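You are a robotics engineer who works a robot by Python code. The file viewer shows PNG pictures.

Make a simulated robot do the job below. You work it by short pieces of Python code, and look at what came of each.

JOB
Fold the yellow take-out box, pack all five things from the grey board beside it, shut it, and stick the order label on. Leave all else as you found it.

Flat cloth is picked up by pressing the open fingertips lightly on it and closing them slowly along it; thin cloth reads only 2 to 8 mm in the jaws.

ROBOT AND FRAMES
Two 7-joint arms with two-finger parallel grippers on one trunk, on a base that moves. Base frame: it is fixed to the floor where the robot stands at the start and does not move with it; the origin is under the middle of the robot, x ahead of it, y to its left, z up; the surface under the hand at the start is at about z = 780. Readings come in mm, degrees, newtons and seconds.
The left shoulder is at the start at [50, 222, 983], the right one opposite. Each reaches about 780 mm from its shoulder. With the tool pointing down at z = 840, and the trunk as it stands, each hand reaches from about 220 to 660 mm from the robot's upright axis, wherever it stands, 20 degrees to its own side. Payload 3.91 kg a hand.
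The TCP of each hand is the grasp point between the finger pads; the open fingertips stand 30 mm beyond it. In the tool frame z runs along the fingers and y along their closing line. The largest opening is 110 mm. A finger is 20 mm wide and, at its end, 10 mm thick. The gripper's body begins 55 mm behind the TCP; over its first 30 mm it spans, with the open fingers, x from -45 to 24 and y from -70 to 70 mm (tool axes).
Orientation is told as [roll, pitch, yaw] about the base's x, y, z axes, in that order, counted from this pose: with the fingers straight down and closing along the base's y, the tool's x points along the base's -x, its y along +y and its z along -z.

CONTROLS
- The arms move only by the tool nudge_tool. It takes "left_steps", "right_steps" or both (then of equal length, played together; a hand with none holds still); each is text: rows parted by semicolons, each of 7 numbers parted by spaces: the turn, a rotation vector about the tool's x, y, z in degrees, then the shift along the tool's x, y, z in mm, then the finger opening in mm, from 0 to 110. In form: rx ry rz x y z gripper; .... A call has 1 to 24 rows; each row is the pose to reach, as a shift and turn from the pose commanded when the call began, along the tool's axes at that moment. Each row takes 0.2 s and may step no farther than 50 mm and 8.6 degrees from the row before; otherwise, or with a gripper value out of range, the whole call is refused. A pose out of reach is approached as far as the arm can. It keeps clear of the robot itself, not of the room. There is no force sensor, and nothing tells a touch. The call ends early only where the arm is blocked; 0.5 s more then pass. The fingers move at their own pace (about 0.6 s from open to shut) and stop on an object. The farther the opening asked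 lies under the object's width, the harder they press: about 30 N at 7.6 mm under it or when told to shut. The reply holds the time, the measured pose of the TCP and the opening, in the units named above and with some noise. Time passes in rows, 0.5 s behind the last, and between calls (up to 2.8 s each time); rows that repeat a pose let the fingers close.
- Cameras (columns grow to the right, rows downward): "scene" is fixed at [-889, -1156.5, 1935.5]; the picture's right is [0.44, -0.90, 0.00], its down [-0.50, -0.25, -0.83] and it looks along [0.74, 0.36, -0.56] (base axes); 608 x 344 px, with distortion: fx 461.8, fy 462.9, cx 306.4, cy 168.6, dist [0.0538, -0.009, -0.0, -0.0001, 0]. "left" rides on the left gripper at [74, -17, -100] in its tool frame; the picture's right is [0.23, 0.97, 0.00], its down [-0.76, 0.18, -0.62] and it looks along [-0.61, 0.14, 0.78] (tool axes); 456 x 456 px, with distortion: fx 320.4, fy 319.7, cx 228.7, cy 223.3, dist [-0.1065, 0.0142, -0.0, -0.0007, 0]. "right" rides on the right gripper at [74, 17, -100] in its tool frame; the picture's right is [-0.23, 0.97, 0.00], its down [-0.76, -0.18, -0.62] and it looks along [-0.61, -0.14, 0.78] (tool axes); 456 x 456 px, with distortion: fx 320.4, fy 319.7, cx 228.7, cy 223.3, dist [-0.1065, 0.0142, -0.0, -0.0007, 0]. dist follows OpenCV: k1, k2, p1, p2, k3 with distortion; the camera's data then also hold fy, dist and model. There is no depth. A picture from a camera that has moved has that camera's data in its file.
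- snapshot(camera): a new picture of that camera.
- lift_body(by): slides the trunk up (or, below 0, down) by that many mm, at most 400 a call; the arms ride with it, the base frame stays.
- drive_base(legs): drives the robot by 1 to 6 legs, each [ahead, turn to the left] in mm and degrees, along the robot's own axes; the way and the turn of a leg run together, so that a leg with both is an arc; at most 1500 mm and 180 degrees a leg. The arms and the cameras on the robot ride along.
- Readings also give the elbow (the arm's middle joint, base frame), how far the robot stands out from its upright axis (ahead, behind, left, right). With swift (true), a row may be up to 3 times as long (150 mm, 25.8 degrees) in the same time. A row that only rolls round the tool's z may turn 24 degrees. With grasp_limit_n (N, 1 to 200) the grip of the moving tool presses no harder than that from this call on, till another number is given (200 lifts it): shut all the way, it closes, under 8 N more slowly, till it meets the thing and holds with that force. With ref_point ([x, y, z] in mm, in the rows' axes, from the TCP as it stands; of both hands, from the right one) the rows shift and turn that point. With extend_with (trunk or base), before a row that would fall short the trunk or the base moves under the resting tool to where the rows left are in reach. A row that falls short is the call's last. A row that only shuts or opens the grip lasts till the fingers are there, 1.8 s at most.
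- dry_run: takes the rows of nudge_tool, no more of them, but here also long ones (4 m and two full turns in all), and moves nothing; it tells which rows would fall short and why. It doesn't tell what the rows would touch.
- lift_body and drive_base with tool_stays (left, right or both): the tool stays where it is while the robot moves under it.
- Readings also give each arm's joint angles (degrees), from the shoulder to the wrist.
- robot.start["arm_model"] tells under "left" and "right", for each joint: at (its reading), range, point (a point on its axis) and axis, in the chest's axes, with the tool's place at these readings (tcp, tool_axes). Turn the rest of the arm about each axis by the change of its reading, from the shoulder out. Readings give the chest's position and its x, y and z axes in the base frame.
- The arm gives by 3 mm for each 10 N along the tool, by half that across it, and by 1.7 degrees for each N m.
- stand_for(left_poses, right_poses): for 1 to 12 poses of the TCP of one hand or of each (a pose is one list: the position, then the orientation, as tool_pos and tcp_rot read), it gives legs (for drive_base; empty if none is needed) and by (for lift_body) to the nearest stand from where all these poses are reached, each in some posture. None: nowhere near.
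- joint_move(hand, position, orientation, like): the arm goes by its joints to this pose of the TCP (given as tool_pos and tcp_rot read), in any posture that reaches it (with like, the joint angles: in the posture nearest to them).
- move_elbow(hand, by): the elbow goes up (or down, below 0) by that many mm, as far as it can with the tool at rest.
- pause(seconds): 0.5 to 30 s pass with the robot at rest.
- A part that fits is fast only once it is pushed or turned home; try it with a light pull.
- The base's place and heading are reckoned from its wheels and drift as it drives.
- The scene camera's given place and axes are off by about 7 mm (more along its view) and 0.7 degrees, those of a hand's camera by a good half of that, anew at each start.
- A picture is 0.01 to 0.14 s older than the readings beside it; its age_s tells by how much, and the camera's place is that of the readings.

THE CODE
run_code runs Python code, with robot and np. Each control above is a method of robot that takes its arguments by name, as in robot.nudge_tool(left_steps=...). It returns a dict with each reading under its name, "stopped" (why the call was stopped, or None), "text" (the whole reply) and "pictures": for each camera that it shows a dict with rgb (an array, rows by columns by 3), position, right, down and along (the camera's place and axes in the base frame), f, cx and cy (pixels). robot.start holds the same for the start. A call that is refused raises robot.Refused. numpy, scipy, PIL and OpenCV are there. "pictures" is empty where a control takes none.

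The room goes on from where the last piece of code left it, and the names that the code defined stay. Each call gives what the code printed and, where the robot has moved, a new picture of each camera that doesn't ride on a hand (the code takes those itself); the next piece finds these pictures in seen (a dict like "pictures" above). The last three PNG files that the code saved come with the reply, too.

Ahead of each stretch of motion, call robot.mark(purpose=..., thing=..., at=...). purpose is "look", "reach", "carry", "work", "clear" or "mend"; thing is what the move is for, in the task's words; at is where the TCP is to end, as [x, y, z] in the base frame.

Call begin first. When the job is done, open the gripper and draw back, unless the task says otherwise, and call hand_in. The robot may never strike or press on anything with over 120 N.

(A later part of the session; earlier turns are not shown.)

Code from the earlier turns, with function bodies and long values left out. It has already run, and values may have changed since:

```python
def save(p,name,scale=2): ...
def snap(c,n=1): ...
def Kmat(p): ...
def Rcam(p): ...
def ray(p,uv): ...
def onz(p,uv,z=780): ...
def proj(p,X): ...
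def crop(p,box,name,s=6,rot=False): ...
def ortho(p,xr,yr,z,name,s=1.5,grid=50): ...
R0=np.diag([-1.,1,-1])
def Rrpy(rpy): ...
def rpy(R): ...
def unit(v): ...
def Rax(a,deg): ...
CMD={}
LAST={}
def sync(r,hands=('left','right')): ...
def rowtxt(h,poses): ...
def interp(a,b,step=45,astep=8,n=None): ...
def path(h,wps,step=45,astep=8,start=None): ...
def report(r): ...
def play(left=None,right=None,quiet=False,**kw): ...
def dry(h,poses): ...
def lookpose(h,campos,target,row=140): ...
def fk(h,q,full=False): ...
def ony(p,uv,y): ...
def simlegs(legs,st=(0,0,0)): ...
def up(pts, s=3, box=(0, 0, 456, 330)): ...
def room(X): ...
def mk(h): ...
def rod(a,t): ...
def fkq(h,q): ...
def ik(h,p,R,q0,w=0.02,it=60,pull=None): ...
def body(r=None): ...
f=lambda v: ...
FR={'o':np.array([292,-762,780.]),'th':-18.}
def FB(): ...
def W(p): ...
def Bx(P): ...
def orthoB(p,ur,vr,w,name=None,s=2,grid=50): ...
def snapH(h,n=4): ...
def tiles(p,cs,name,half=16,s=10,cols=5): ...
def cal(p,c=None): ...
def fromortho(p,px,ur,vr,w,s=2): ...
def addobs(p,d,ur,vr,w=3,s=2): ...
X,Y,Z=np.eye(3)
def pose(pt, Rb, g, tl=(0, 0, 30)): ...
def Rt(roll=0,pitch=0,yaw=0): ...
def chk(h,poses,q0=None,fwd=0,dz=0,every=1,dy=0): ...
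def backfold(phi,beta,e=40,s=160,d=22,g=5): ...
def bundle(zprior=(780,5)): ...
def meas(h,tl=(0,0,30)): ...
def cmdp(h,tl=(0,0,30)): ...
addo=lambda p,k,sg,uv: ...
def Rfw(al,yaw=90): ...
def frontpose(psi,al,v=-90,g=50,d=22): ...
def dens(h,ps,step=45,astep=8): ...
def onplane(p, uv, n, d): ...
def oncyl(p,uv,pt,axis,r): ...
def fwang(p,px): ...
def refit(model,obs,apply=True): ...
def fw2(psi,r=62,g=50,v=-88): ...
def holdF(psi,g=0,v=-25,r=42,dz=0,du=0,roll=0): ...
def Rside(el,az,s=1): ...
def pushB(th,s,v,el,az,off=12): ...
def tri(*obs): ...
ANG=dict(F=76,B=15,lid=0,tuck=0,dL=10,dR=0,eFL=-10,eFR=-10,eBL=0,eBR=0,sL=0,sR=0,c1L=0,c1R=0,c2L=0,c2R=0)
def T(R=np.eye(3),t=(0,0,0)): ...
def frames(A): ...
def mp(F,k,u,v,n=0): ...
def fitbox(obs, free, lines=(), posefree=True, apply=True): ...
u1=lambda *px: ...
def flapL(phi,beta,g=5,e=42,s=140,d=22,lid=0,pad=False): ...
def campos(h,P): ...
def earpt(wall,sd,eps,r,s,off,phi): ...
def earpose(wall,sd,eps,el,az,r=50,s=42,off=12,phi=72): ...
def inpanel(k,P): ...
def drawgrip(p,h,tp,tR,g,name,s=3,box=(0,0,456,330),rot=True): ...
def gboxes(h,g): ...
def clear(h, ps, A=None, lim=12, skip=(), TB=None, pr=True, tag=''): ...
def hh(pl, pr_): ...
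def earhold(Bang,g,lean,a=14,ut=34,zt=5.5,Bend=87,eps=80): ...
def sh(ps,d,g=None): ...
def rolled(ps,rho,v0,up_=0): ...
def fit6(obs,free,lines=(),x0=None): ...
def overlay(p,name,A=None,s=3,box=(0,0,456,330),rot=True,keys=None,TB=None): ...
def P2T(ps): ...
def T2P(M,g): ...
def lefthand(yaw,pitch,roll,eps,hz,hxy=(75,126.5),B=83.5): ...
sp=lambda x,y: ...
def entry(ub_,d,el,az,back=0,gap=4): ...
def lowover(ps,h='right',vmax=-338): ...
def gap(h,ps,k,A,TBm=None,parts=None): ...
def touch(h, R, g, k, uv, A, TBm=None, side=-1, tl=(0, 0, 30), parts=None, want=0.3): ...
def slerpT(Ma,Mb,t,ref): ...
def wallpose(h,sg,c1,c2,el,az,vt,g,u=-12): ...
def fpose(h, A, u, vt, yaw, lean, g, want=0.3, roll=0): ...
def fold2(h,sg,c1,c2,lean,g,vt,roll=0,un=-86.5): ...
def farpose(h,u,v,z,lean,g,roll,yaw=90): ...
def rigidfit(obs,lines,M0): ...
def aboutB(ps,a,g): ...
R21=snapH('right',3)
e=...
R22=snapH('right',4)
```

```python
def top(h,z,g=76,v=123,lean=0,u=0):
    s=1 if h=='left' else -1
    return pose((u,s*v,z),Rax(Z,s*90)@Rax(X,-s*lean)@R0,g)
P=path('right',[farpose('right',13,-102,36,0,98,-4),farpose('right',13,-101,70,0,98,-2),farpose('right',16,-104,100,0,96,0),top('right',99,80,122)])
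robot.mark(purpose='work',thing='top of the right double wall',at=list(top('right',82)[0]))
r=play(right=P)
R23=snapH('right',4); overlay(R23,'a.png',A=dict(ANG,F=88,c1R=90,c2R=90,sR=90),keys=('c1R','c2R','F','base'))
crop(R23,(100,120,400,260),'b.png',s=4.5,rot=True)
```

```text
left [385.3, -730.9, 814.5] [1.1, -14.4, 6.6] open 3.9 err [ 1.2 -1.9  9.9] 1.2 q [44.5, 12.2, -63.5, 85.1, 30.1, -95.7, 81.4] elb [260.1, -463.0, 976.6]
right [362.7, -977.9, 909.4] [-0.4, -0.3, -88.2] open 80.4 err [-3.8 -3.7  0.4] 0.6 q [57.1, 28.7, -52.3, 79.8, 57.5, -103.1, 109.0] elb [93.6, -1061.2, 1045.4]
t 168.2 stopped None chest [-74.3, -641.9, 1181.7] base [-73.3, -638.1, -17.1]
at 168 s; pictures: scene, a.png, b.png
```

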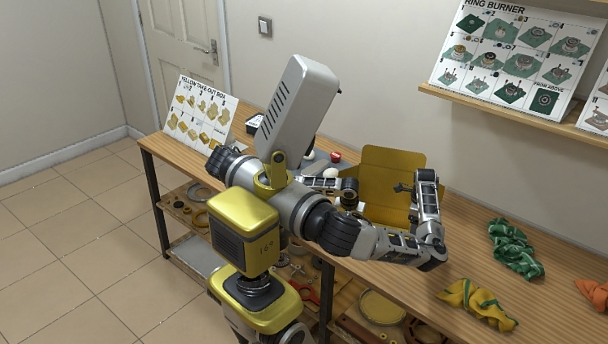

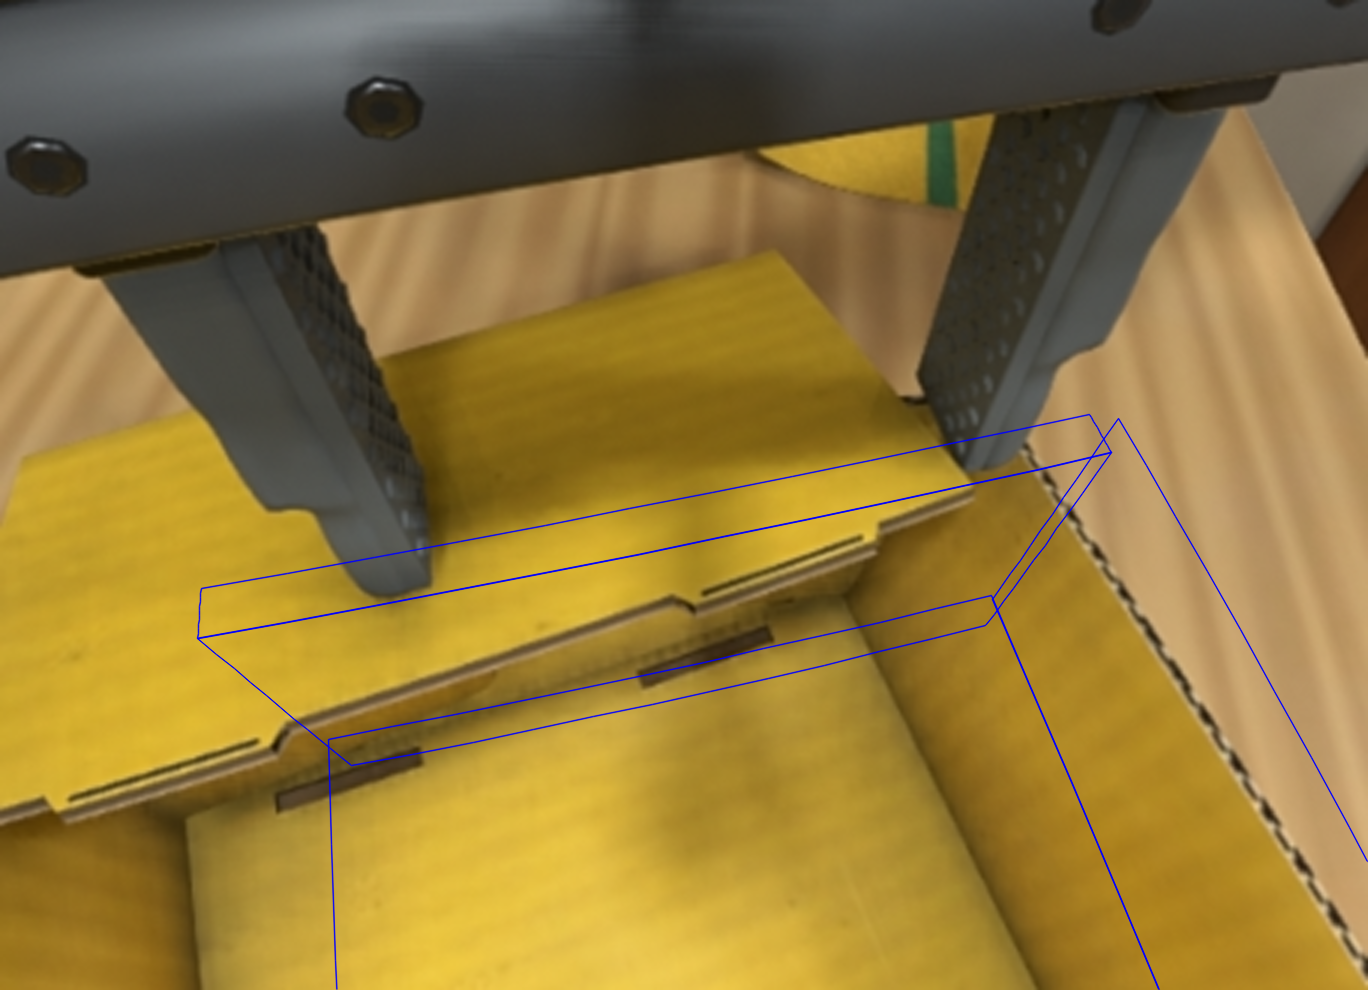

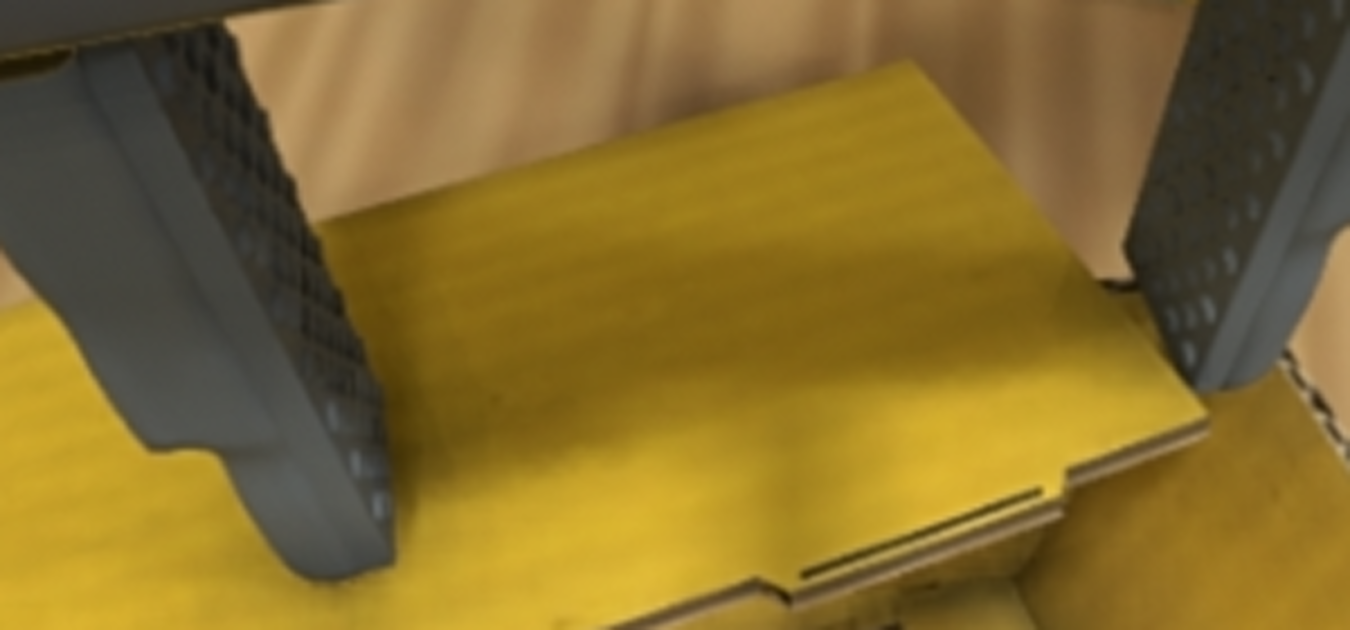

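```python
L19=snapH('left',3); crop(L19,(0,0,456,330),'b.png',s=3,rot=True)
ANG.update(sR=65,c1R=50,c2R=50,F=80)
obs=[(R23,u1(277,803),'base',(59.5,-122.5,1.5)),(R23,u1(421,757),'base',(26.5,-122.5,1.5)),(R23,u1(640,680),'base',(-26.5,-122.5,1.5)),(R23,u1(772,633),'base',(-59.5,-122.5,1.5)),
(R23,u1(973,487),'c2R',(-75.2,-298,-1.5)),(R23,u1(777,249),'c2R',(-78,-219.5,-1.5)),(R23,u1(22,457),'c2R',(78,-219.5,-1.5)),(R23,u1(60,815),'c2R',(56.8,-301,-1.5))]
lines=[(R23,u1(1035,985),'base',(-80,100,1.5),(-80,-100,1.5)),(R23,u1(846,597),'base',(-80,100,1.5),(-80,-100,1.5)),(R23,u1(201,985),'base',(80,100,1.5),(80,-100,1.5)),(R23,u1(186,822),'base',(80,100,1.5),(80,-100,1.5)),(R23,u1(1024,455),'F',(-162.5,100,1.5),(-162.5,-100,1.5)),(R23,u1(1360,975),'F',(-162.5,100,1.5),(-162.5,-100,1.5))]
fitbox(obs,['c1R','c2R','F','sR'],lines)
print(FR,meas('left').round(1),cmdp('left').round(1),meas('right',(0,45,30)).round(1),meas('right',(0,-40,30)).round(1))
M=np.linalg.inv(frames(ANG)['c2R']); print((M@np.r_[meas('right',(0,45,30)),1]).round(1),(M@np.r_[meas('right',(0,-40,30)),1]).round(1))
overlay(R23,'a.png')
S=snap('scene',4); crop(S,(340,150,480,290),'c.png',s=7)
```

```text
shift [18.  -1.5  7.5] sd [0.7 0.5 0.3] {'c1R': (49.5, 8.3), 'c2R': (60.0, 8.1), 'F': (77.5, 0.8), 'sR': (53.7, 1.0)} max res 0.5
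{'o': array([ 381.36390164, -853.31541936,  780.        ]), 'th': np.float64(9.024812172240537)} [ 30.6 120.5   5.4] [ 29.4 122.7  -4.5] [   6.4 -125.9   99.1] [ -77.9 -115.2   99.7]
[   6.4 -273.1   -7.3    1. ] [ -77.9 -283.5   -4.7    1. ]
at 168 s; pictures: b.png, a.png, c.png
```

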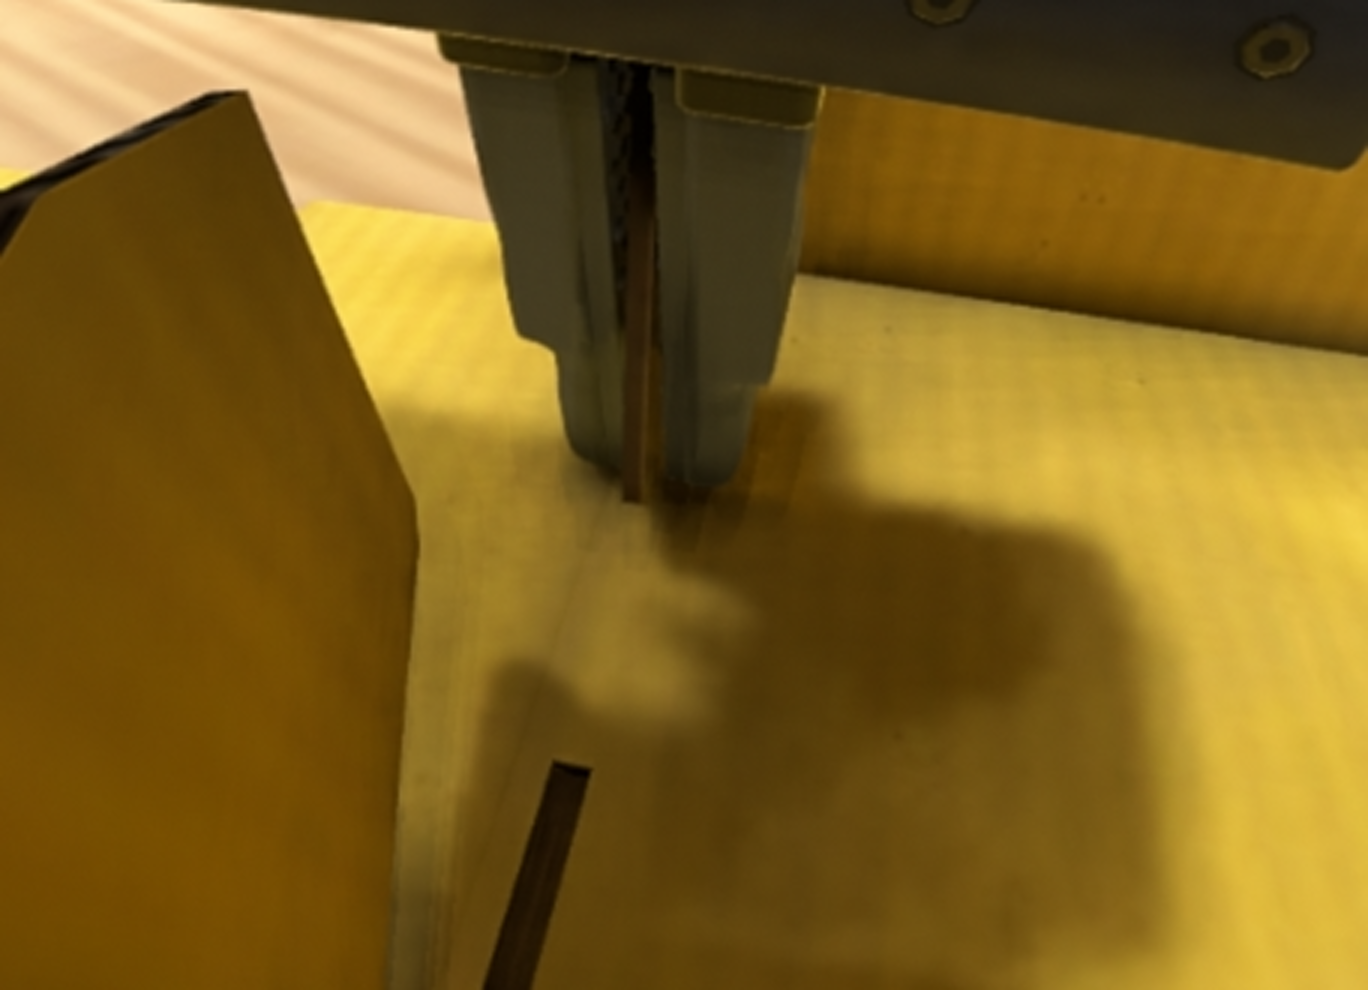

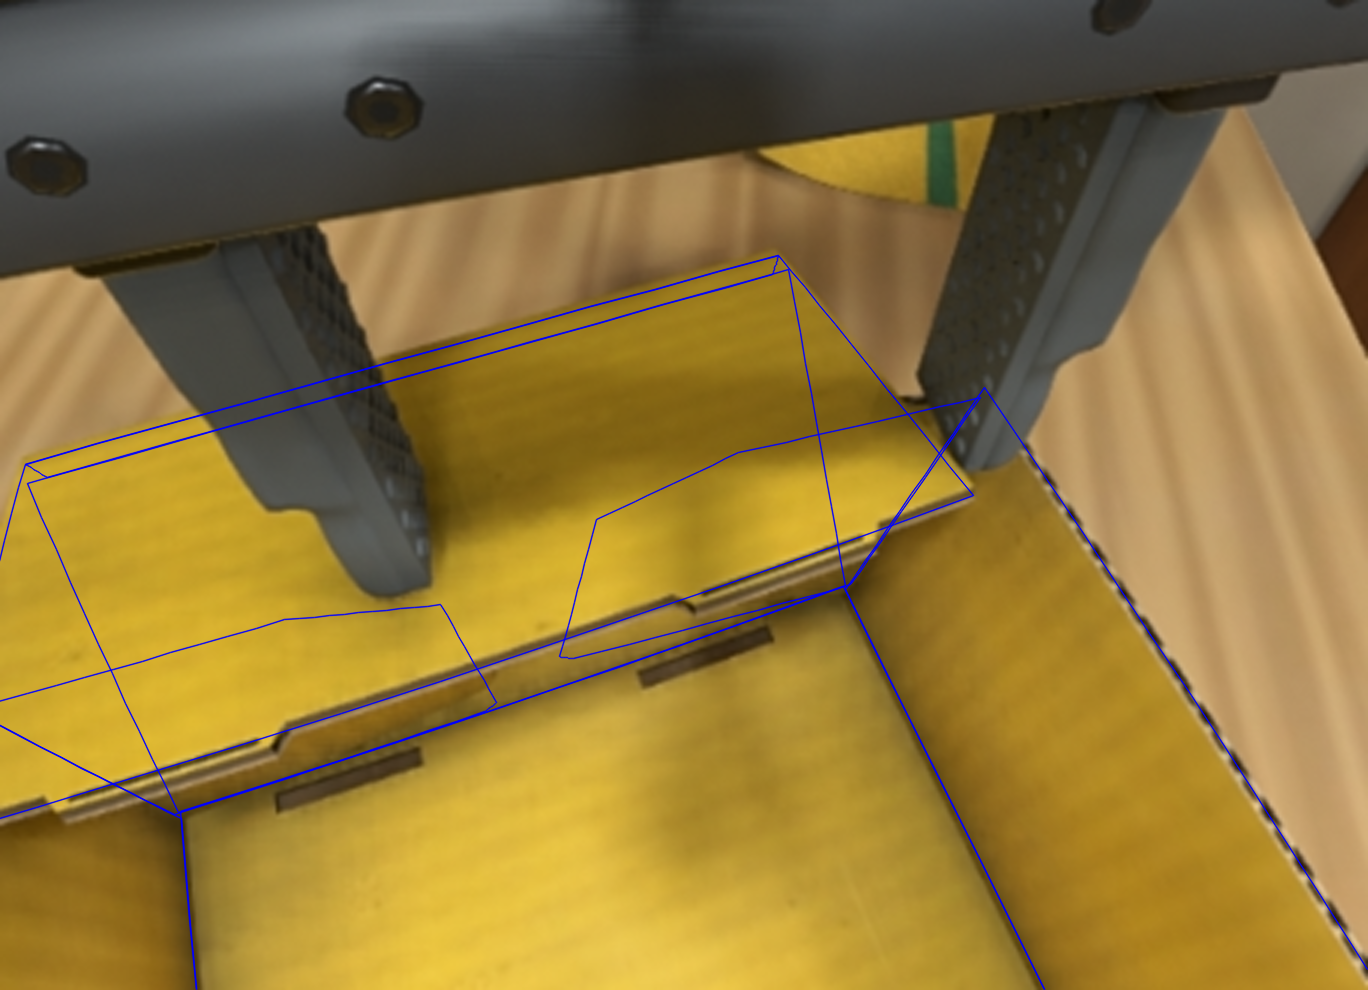

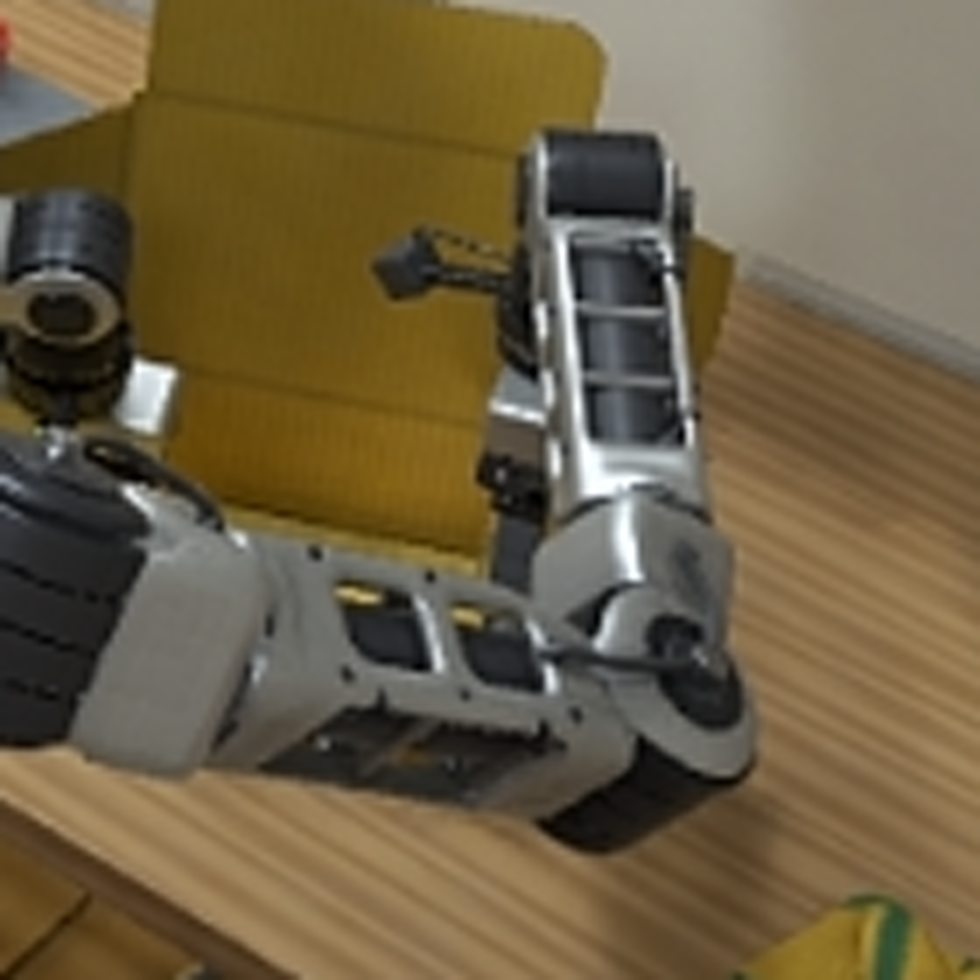

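```python
SQ=[(4,-125,99,4,100,0,94),(-2,-122,96,11,108,0,90),(-3,-120,94,17,108,0,90),(10,-118,89,17,108,0,90),(23,-116,86,16,108,0,90),(22,-102,82.5,15,106,0,90),(20,-88,74,13,103,0,90),(18,-81,61,9,99,-2,90)]
PR=[farpose('right',*q_) for q_ in SQ]
for ps in PR: print(Bx(ps[0]+ps[1]@[0,-ps[2]/2,30]).round(1),hh(CMD['left'],ps)[0],end='; ')
P=path('right',PR,step=25,astep=8.4); print(len(P))
robot.mark(purpose='mend',thing='right inner wall of the box',at=list(PR[-1][0]))
r=play(right=P)
print(meas('left').round(1),meas('right',(0,54.5,30)).round(1),meas('right',(0,-49.5,30)).round(1))
R24=snapH('right',3); overlay(R24,'a.png',A=dict(ANG,F=88,c1R=65,c2R=65,sR=84),keys=('c1R','c2R','F','base'))
```

```text
[-100.5 -117.7   91.7] 98; [-112.9 -122.    74.4] 99; [-111.1 -120.    61. ] 98; [ -98.1 -118.    56. ] 94; [ -85.6 -116.    54.9] 89; [ -85.2 -102.    53.8] 75; [-85.2 -88.   49.7] 59; [-84.7 -81.6  44.7] 43; 8
left [384.0, -729.1, 814.4] [0.6, -15.0, 7.2] open 3.1 err [-0.1 -0.1  9.8] 2.0 q [44.2, 12.4, -63.6, 85.2, 29.5, -95.2, 81.8] elb [256.9, -464.3, 976.4]
right [353.7, -946.1, 880.6] [12.7, -3.9, -82.2] open 100.1 err [-0.2 -7.2 18.5] 4.3 q [48.5, 32.8, -54.1, 94.5, 48.1, -90.9, 111.3] elb [61.4, -1070.9, 1020.1]
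t 170.3 stopped None chest [-75.0, -641.4, 1181.6] base [-73.4, -638.2, -17.1]
[ 29.9 122.3   5.4] [ 17.8 -89.7  83.4] [-83.6 -89.1  60.5]
at 170 s; pictures: scene, a.png
```

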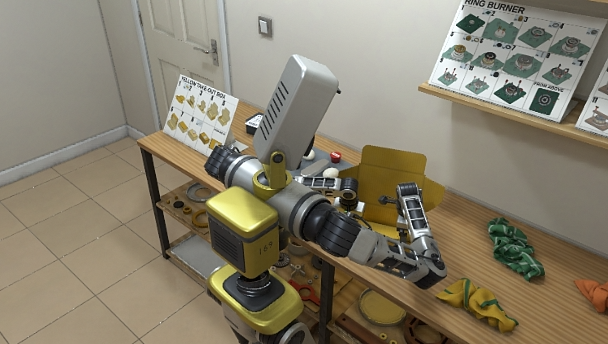

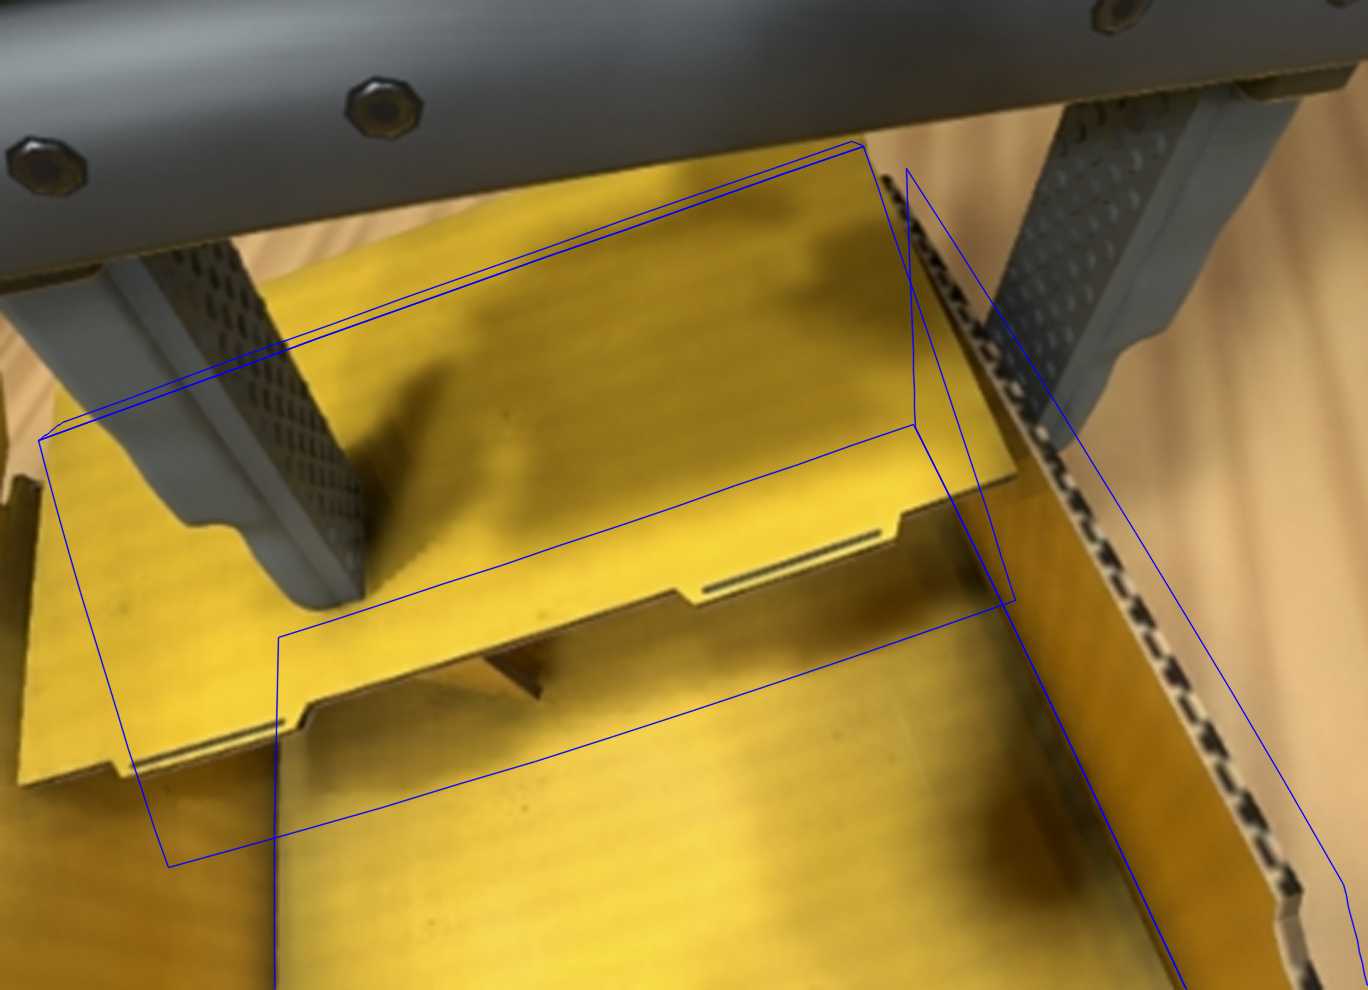

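```python
def nearpose(h,u,v,z,lean,g,yaw,roll=0):
    s=1 if h=='left' else -1
    R=Rax(X,-s*roll)@Rax(Z,s*yaw)@Rax(X,-s*lean)@R0
    return pose((u,v,z),R,g,tl=(0,s*g/2,30))
def fn(h,ps):
    s=1 if h=='left' else -1
    return f'far {Bx(ps[0]+ps[1]@[0,-s*(ps[2]/2+5),30]).round()} near {Bx(ps[0]+ps[1]@[0,s*ps[2]/2,30]).round()}'
Arest=dict(sR=54,c1R=53,c2R=55,F=77,eFR=75,eBR=75)
wp=[farpose('right',16,-88,84,7,104,-1,90),farpose('right',14,-96,110,2,108,0,84),farpose('right',16,-122,110,2,108,0,54),farpose('right',17,-126,108,12,108,0,48)]
P=path('right',wp,step=35,astep=8.4)
for ps in P: clear('right',ps,Arest,lim=10,tag=fn('right',ps))
robot.mark(purpose='mend',thing='right side wall of the box',at=list(wp[-1][0]))
r=play(right=P)
R25=snapH('right',3); overlay(R25,'a.png',A=dict(ANG,**Arest),keys=('c1R','c2R','F','base','eFR','eBR'))
```

```text
far [ 16. -88.  84.] near [-92. -88.  71.] F:tip--6,fin-+10 c2R:tip++0,fin++3
far [ 14. -96. 110.] near [ -98. -108.  106.] c2R:tip++7
far [  16. -102.  110.] near [ -94. -128.  106.] c2R:tip++7
far [  17. -108.  110.] near [ -89. -149.  106.] c2R:tip++7
far [  17. -115.  110.] near [ -82. -169.  106.] c2R:tip++9
far [  16. -122.  110.] near [ -75. -188.  106.] 
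far [  17. -124.  109.] near [ -70. -194.   95.] 
far [  17. -126.  108.] near [ -65. -200.   85.] 
left [384.1, -729.1, 814.7] [0.6, -14.7, 7.0] open 3.1 err [ 0.  -0.1 10.1] 1.8 q [44.3, 12.5, -63.6, 85.6, 29.6, -95.6, 82.0] elb [255.1, -459.5, 976.9]
right [376.6, -1026.0, 905.4] [12.1, -0.1, -39.0] open 108.1 err [-1.1 -1.2  0.3] 0.1 q [56.5, 36.6, -50.5, 75.2, 67.5, -89.7, 49.6] elb [70.2, -1091.4, 1055.6]
t 172.4 stopped None chest [-72.4, -640.9, 1183.0] base [-73.3, -638.1, -17.1]
at 172 s; pictures: scene, a.png
```

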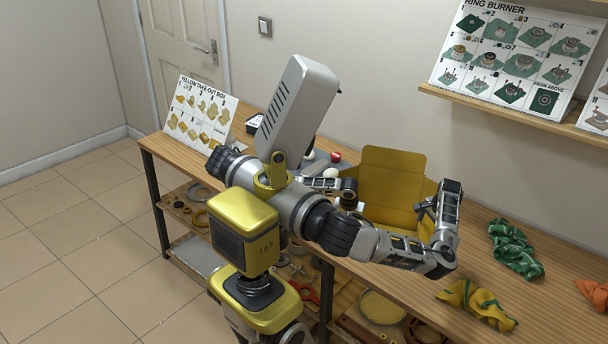

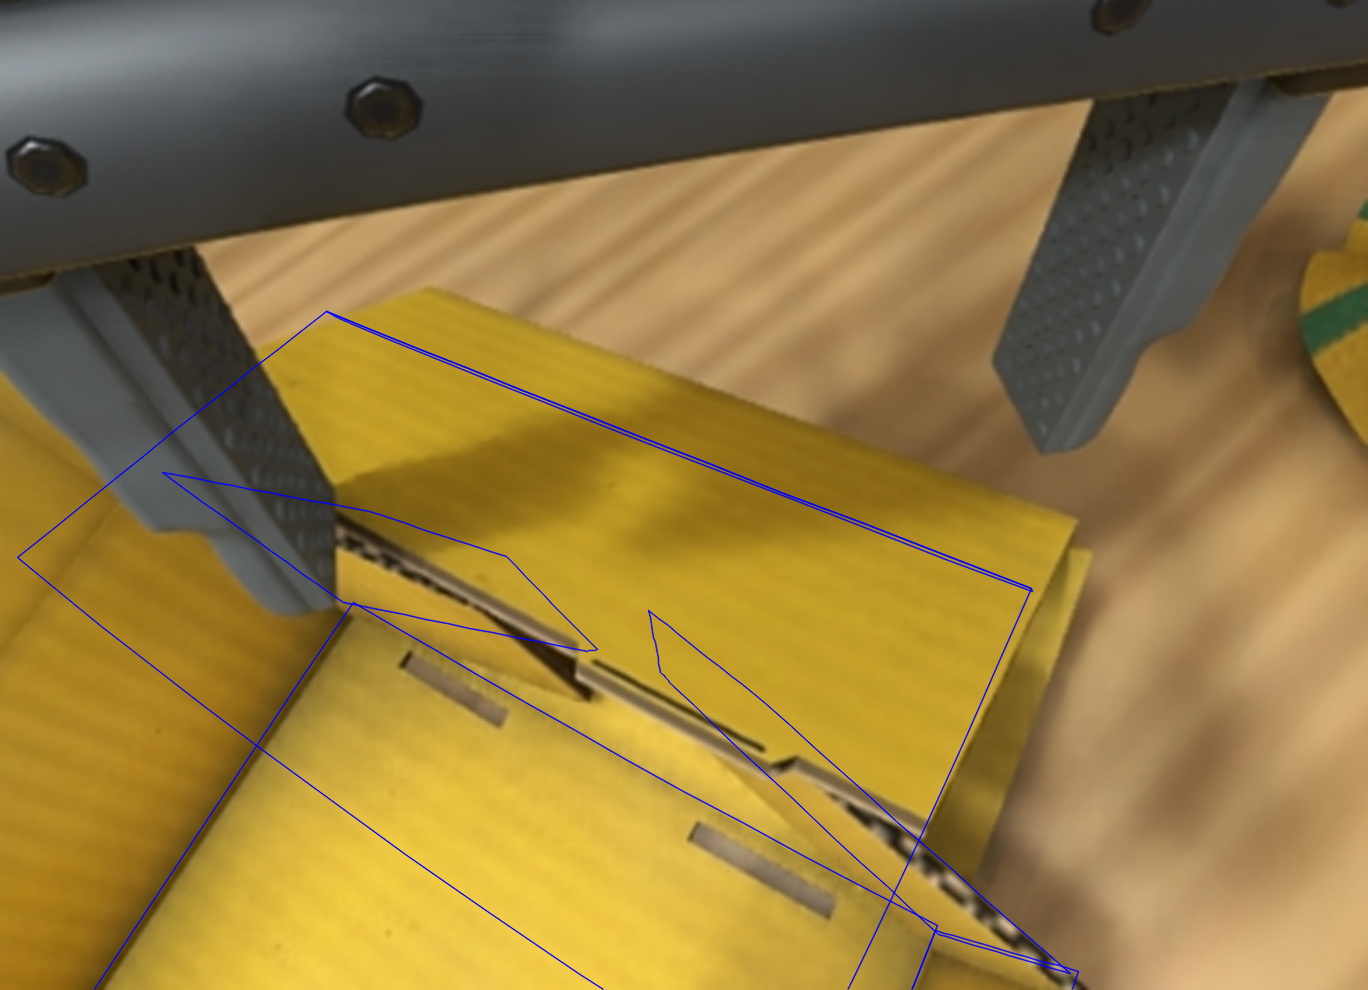

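```python
ANG.update(Arest); ANG.update(sR=42)
obs=[(R25,u1(405,660),'base',(59.5,-122.5,1.5)),(R25,u1(505,717),'base',(26.5,-122.5,1.5)),(R25,u1(693,831),'base',(-26.5,-122.5,1.5)),(R25,u1(833,908),'base',(-59.5,-122.5,1.5)),
(R25,u1(928,820),'c2R',(-75.2,-298,-1.5)),(R25,u1(1077,521),'c2R',(-78,-219.5,-1.5)),(R25,u1(431,287),'c2R',(78,-219.5,-1.5)),(R25,u1(1091,553),'sR',(-82,-211,0)),(R25,u1(590,697),'eBR',(85.5,-200,0)),(R25,u1(1075,975),'F',(-162.5,-127,0))]
lines=[(R25,u1(100,985),'base',(80,100,1.5),(80,-100,1.5)),(R25,u1(880,835),'eFR',(-157.6,-177.8,0),(-160,-126.5,0))]
fitbox(obs,['c1R','c2R','F','sR','eBR','eFR'],lines)
F_=frames(ANG)
for k,m in (('c2R',(0,-298)),('c2R',(0,-219.5)),('sR',(0,-211)),('eFR',(-157.6,-177.8)),('eBR',(157.6,-177.8))): print(k,mp(F_,k,*m).round())
for sg in (45,55,65,75,85,90):
    F_=frames(dict(ANG,sR=sg)); print(sg,mp(F_,'c2R',0,-301).round(),mp(F_,'c2R',0,-219.5).round())
overlay(R25,'a.png',keys=('c1R','c2R','F','base','eFR','eBR','sR'))
```

```text
shift [-1.1  0.3 -0.5] sd [0.7 0.4 0.3] {'c1R': (57.2, 6.9), 'c2R': (52.9, 7.1), 'F': (78.8, 0.8), 'sR': (33.9, 1.2), 'eBR': (82.5, 0.9), 'eFR': (78.8, 2.3)} max res 0.8
c2R [   0. -133.  102.]
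c2R [   0. -197.   56.]
sR [   0. -197.   48.]
eFR [ -47. -136.   86.]
eBR [  32. -133.   79.]
45 [   0. -111.  103.] [   0. -185.   68.]
55 [  0. -94.  98.] [   0. -172.   77.]
65 [  0. -77.  91.] [   0. -159.   84.]
75 [  0. -63.  81.] [   0. -144.   88.]
85 [  0. -50.  68.] [   0. -129.   89.]
90 [  0. -44.  61.] [   0. -121.   89.]
at 172 s; pictures: a.png
```

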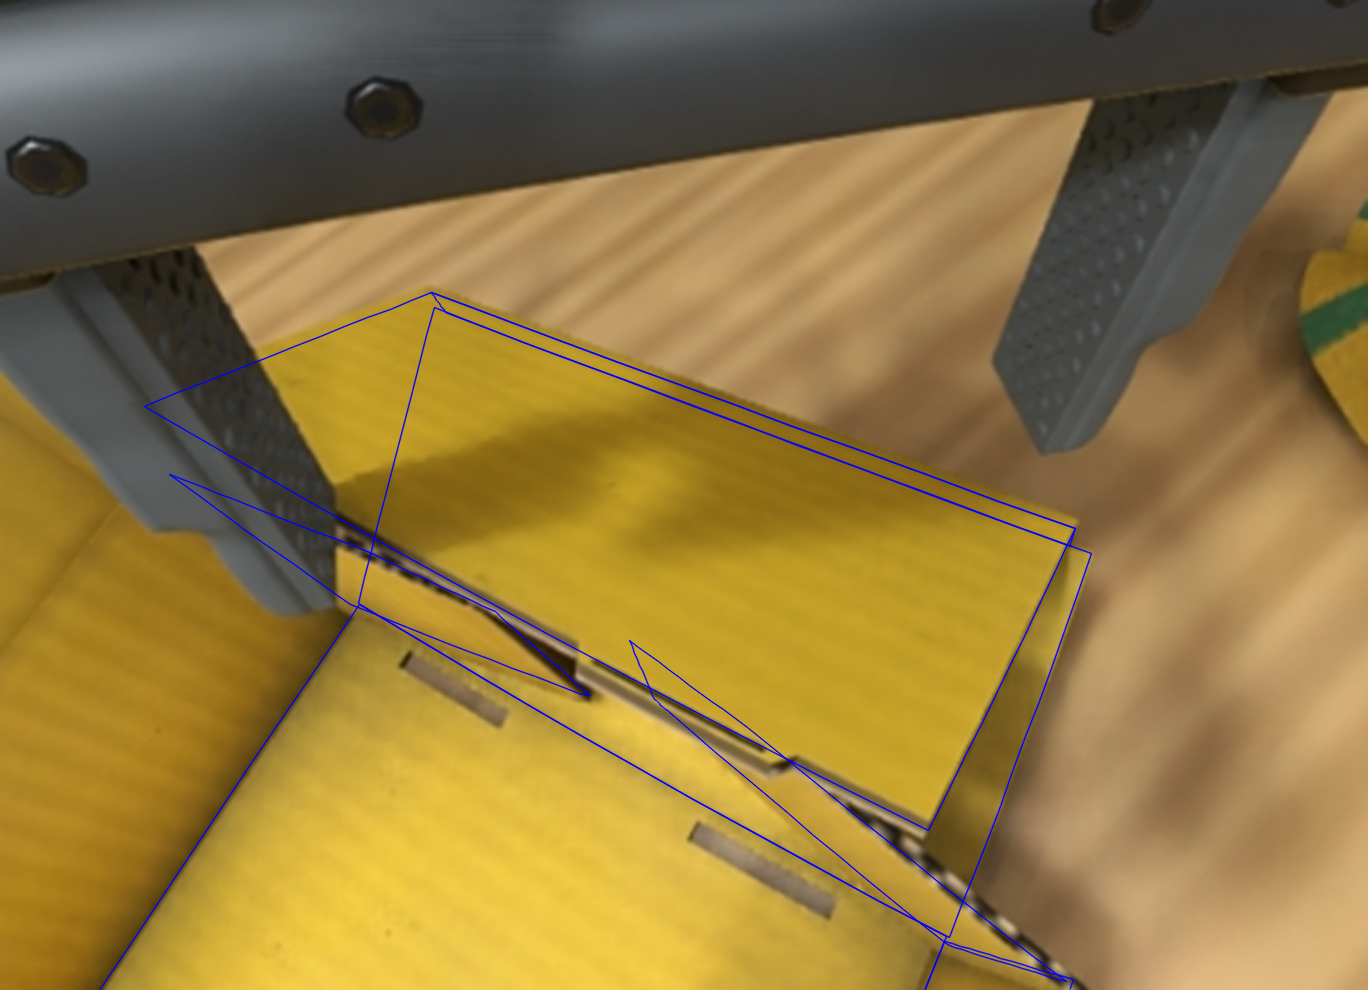

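```python
SQ=[(-58,-216,66,22,108,48),(-56,-217,43,33,108,48),(-56,-195,50,30,108,48),(-57,-175,58,24,108,48),(-60,-157,63,17,108,48),(-62,-138.5,64,9,108,48),(-62,-138,54,3,104,48)]
sgs=[34,34,45,60,74,90,90]
PR=[nearpose('right',*q_) for q_ in SQ]
for ps,sg in zip(PR,sgs): clear('right',ps,dict(sR=sg,eFR=max(sg,79),eBR=max(sg,82)),lim=8,tag=fn('right',ps))
P=path('right',PR,step=30,astep=8.4); dry('right',P)
robot.mark(purpose='work',thing='right side wall of the box',at=list(PR[-1][0]))
r=play(right=P)
print(fn('right',[np.array(LAST['right_tool_pos']),Rrpy(LAST['right_tcp_rot']),104]))
R26=snapH('right',3); overlay(R26,'a.png',A=dict(ANG,sR=90,c1R=62,c2R=61,eFR=90,eBR=90),keys=('c1R','c2R','F','base','eFR','eBR'))
```

```text
far [  20. -146.  108.] near [ -58. -216.   66.] c2R:tip++6
far [  14. -154.  105.] near [ -56. -217.   43.] c2R:tip++8
far [  17. -130.  106.] near [ -56. -195.   50.] sR:tip-+3 c1R:tip-+3,fin-+8 c2R:tip++6,tip-+8,fin-+8
far [  20. -106.  104.] near [ -57. -175.   58.] sR:tip-+1,fin-+4 c1R:tip-+1,fin-+4 c2R:tip-+7,fin-+6
far [ 20. -85.  96.] near [ -60. -157.   63.] sR:tip-+1,fin-+2 c1R:tip-+1,fin-+2 c2R:tip-+8,fin-+7
far [ 21. -64.  82.] near [ -62. -138.   64.] eFR:tip-+4,fin-+6 sR:tip-+2,fin-+3 c1R:tip-+4,fin-+3 c2R:tip++7
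far [ 19. -65.  60.] near [ -62. -138.   54.] eFR:tip-+3,fin-+3 sR:tip-+1,fin-+1 c1R:tip-+8,fin-+2 c2R:tip+-6,fin++7
every row is in reach
left [385.4, -728.2, 813.3] [0.4, -14.7, 6.8] open 2.6 err [1.3 0.8 8.7] 1.7 q [44.3, 12.6, -63.4, 85.3, 29.8, -95.2, 81.5] elb [255.3, -463.0, 977.0]
right [373.9, -967.1, 895.8] [1.0, -1.8, -38.4] open 104.5 err [ 2.6 -7.1 29.1] 2.9 q [59.2, 28.9, -58.7, 77.8, 59.7, -96.2, 60.7] elb [97.8, -1061.5, 1052.0]
t 174.8 stopped None chest [-75.4, -640.0, 1180.7] base [-73.3, -638.0, -17.1]
far [ 20. -73.  87.] near [ -60. -148.   85.]
at 175 s; pictures: scene, a.png
```

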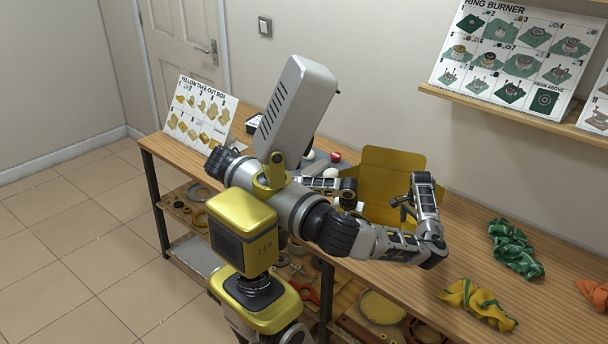

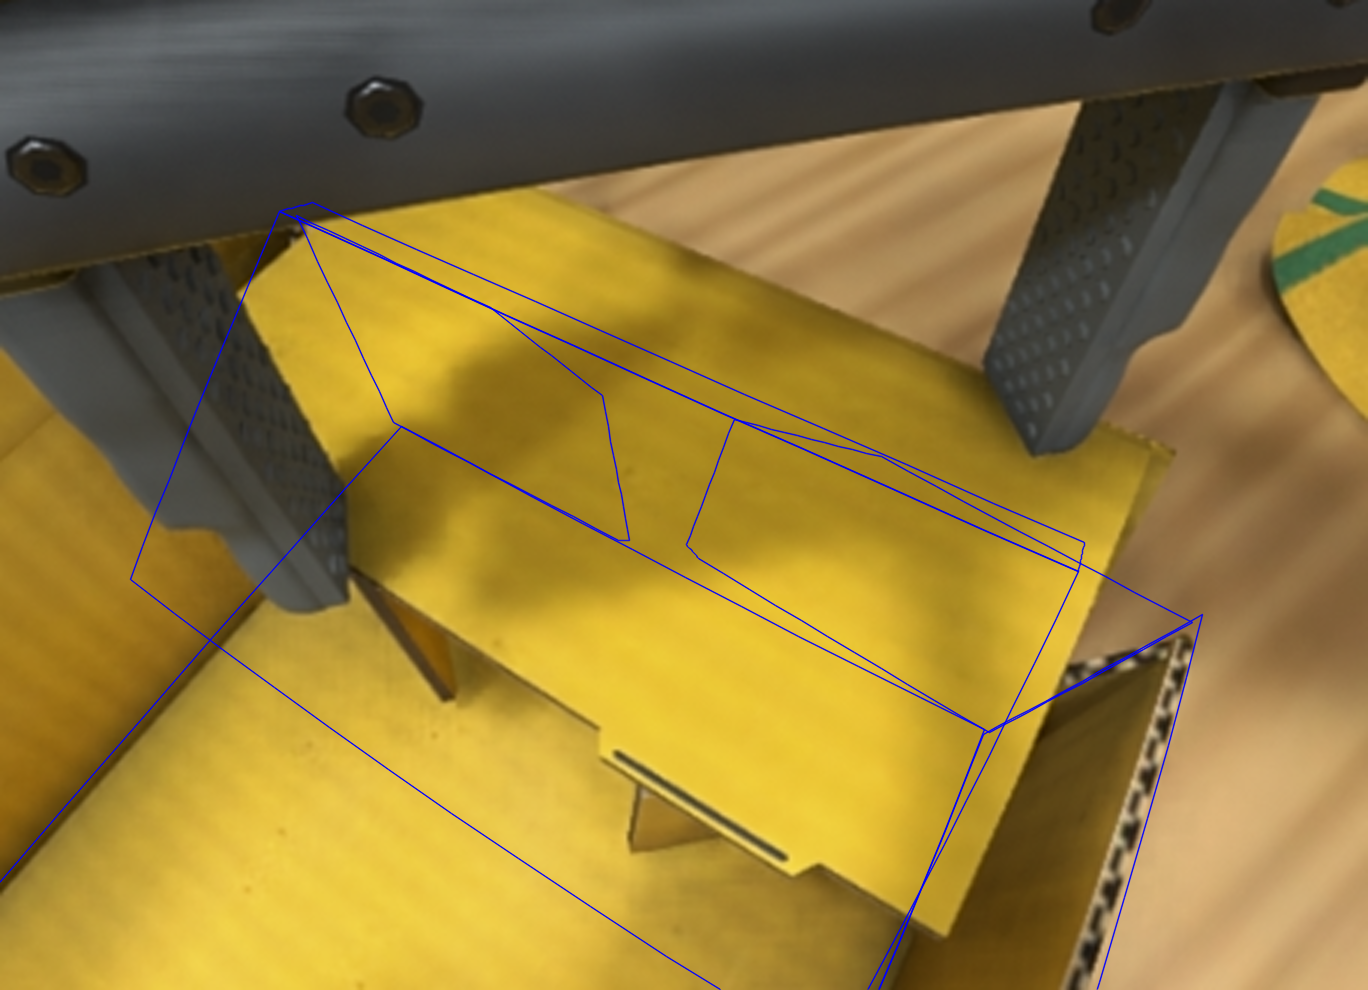

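```python
def mpose(h): return [np.array(LAST[h+'_tool_pos'],float),Rrpy(LAST[h+'_tcp_rot']),LAST[h+'_opening']]
wp=[nearpose('right',-61,-146,86,3,106,48),nearpose('right',-60,-158,112,6,108,48),nearpose('right',-57,-205,95,18,108,48),nearpose('right',-56,-226,62,30,108,48)]
P=path('right',wp,step=40,astep=8.4)
for ps in P[2:]: clear('right',ps,lim=10,tag=fn('right',ps))
robot.mark(purpose='mend',thing='right side wall of the box',at=list(wp[-1][0]))
r=play(right=P)
R27=snapH('right',3); overlay(R27,'a.png',keys=('c1R','c2R','F','base','eFR','eBR','sR'))
L20=snapH('left',3); overlay(L20,'b.png')
```

```text
far [  23. -108.  127.] near [ -59. -182.  103.] 
far [  23. -133.  130.] near [ -57. -205.   95.] 
far [  20. -147.  124.] near [ -57. -216.   78.] 
far [  17. -161.  118.] near [ -56. -226.   62.] 
left [385.4, -728.5, 813.3] [0.5, -14.8, 6.9] open 2.6 err [1.3 0.5 8.7] 1.8 q [44.2, 12.8, -63.5, 85.9, 29.7, -95.3, 81.6] elb [257.6, -458.5, 979.0]
right [377.2, -1060.9, 895.0] [30.0, -0.1, -39.2] open 108.9 err [-1.2 -0.4  0. ] 0.3 q [48.9, 41.9, -41.5, 70.5, 80.6, -77.7, 34.8] elb [31.3, -1104.1, 1042.1]
t 176.6 stopped None chest [-72.7, -641.1, 1181.9] base [-73.3, -638.0, -17.1]
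at 177 s; pictures: scene, a.png, b.png
```

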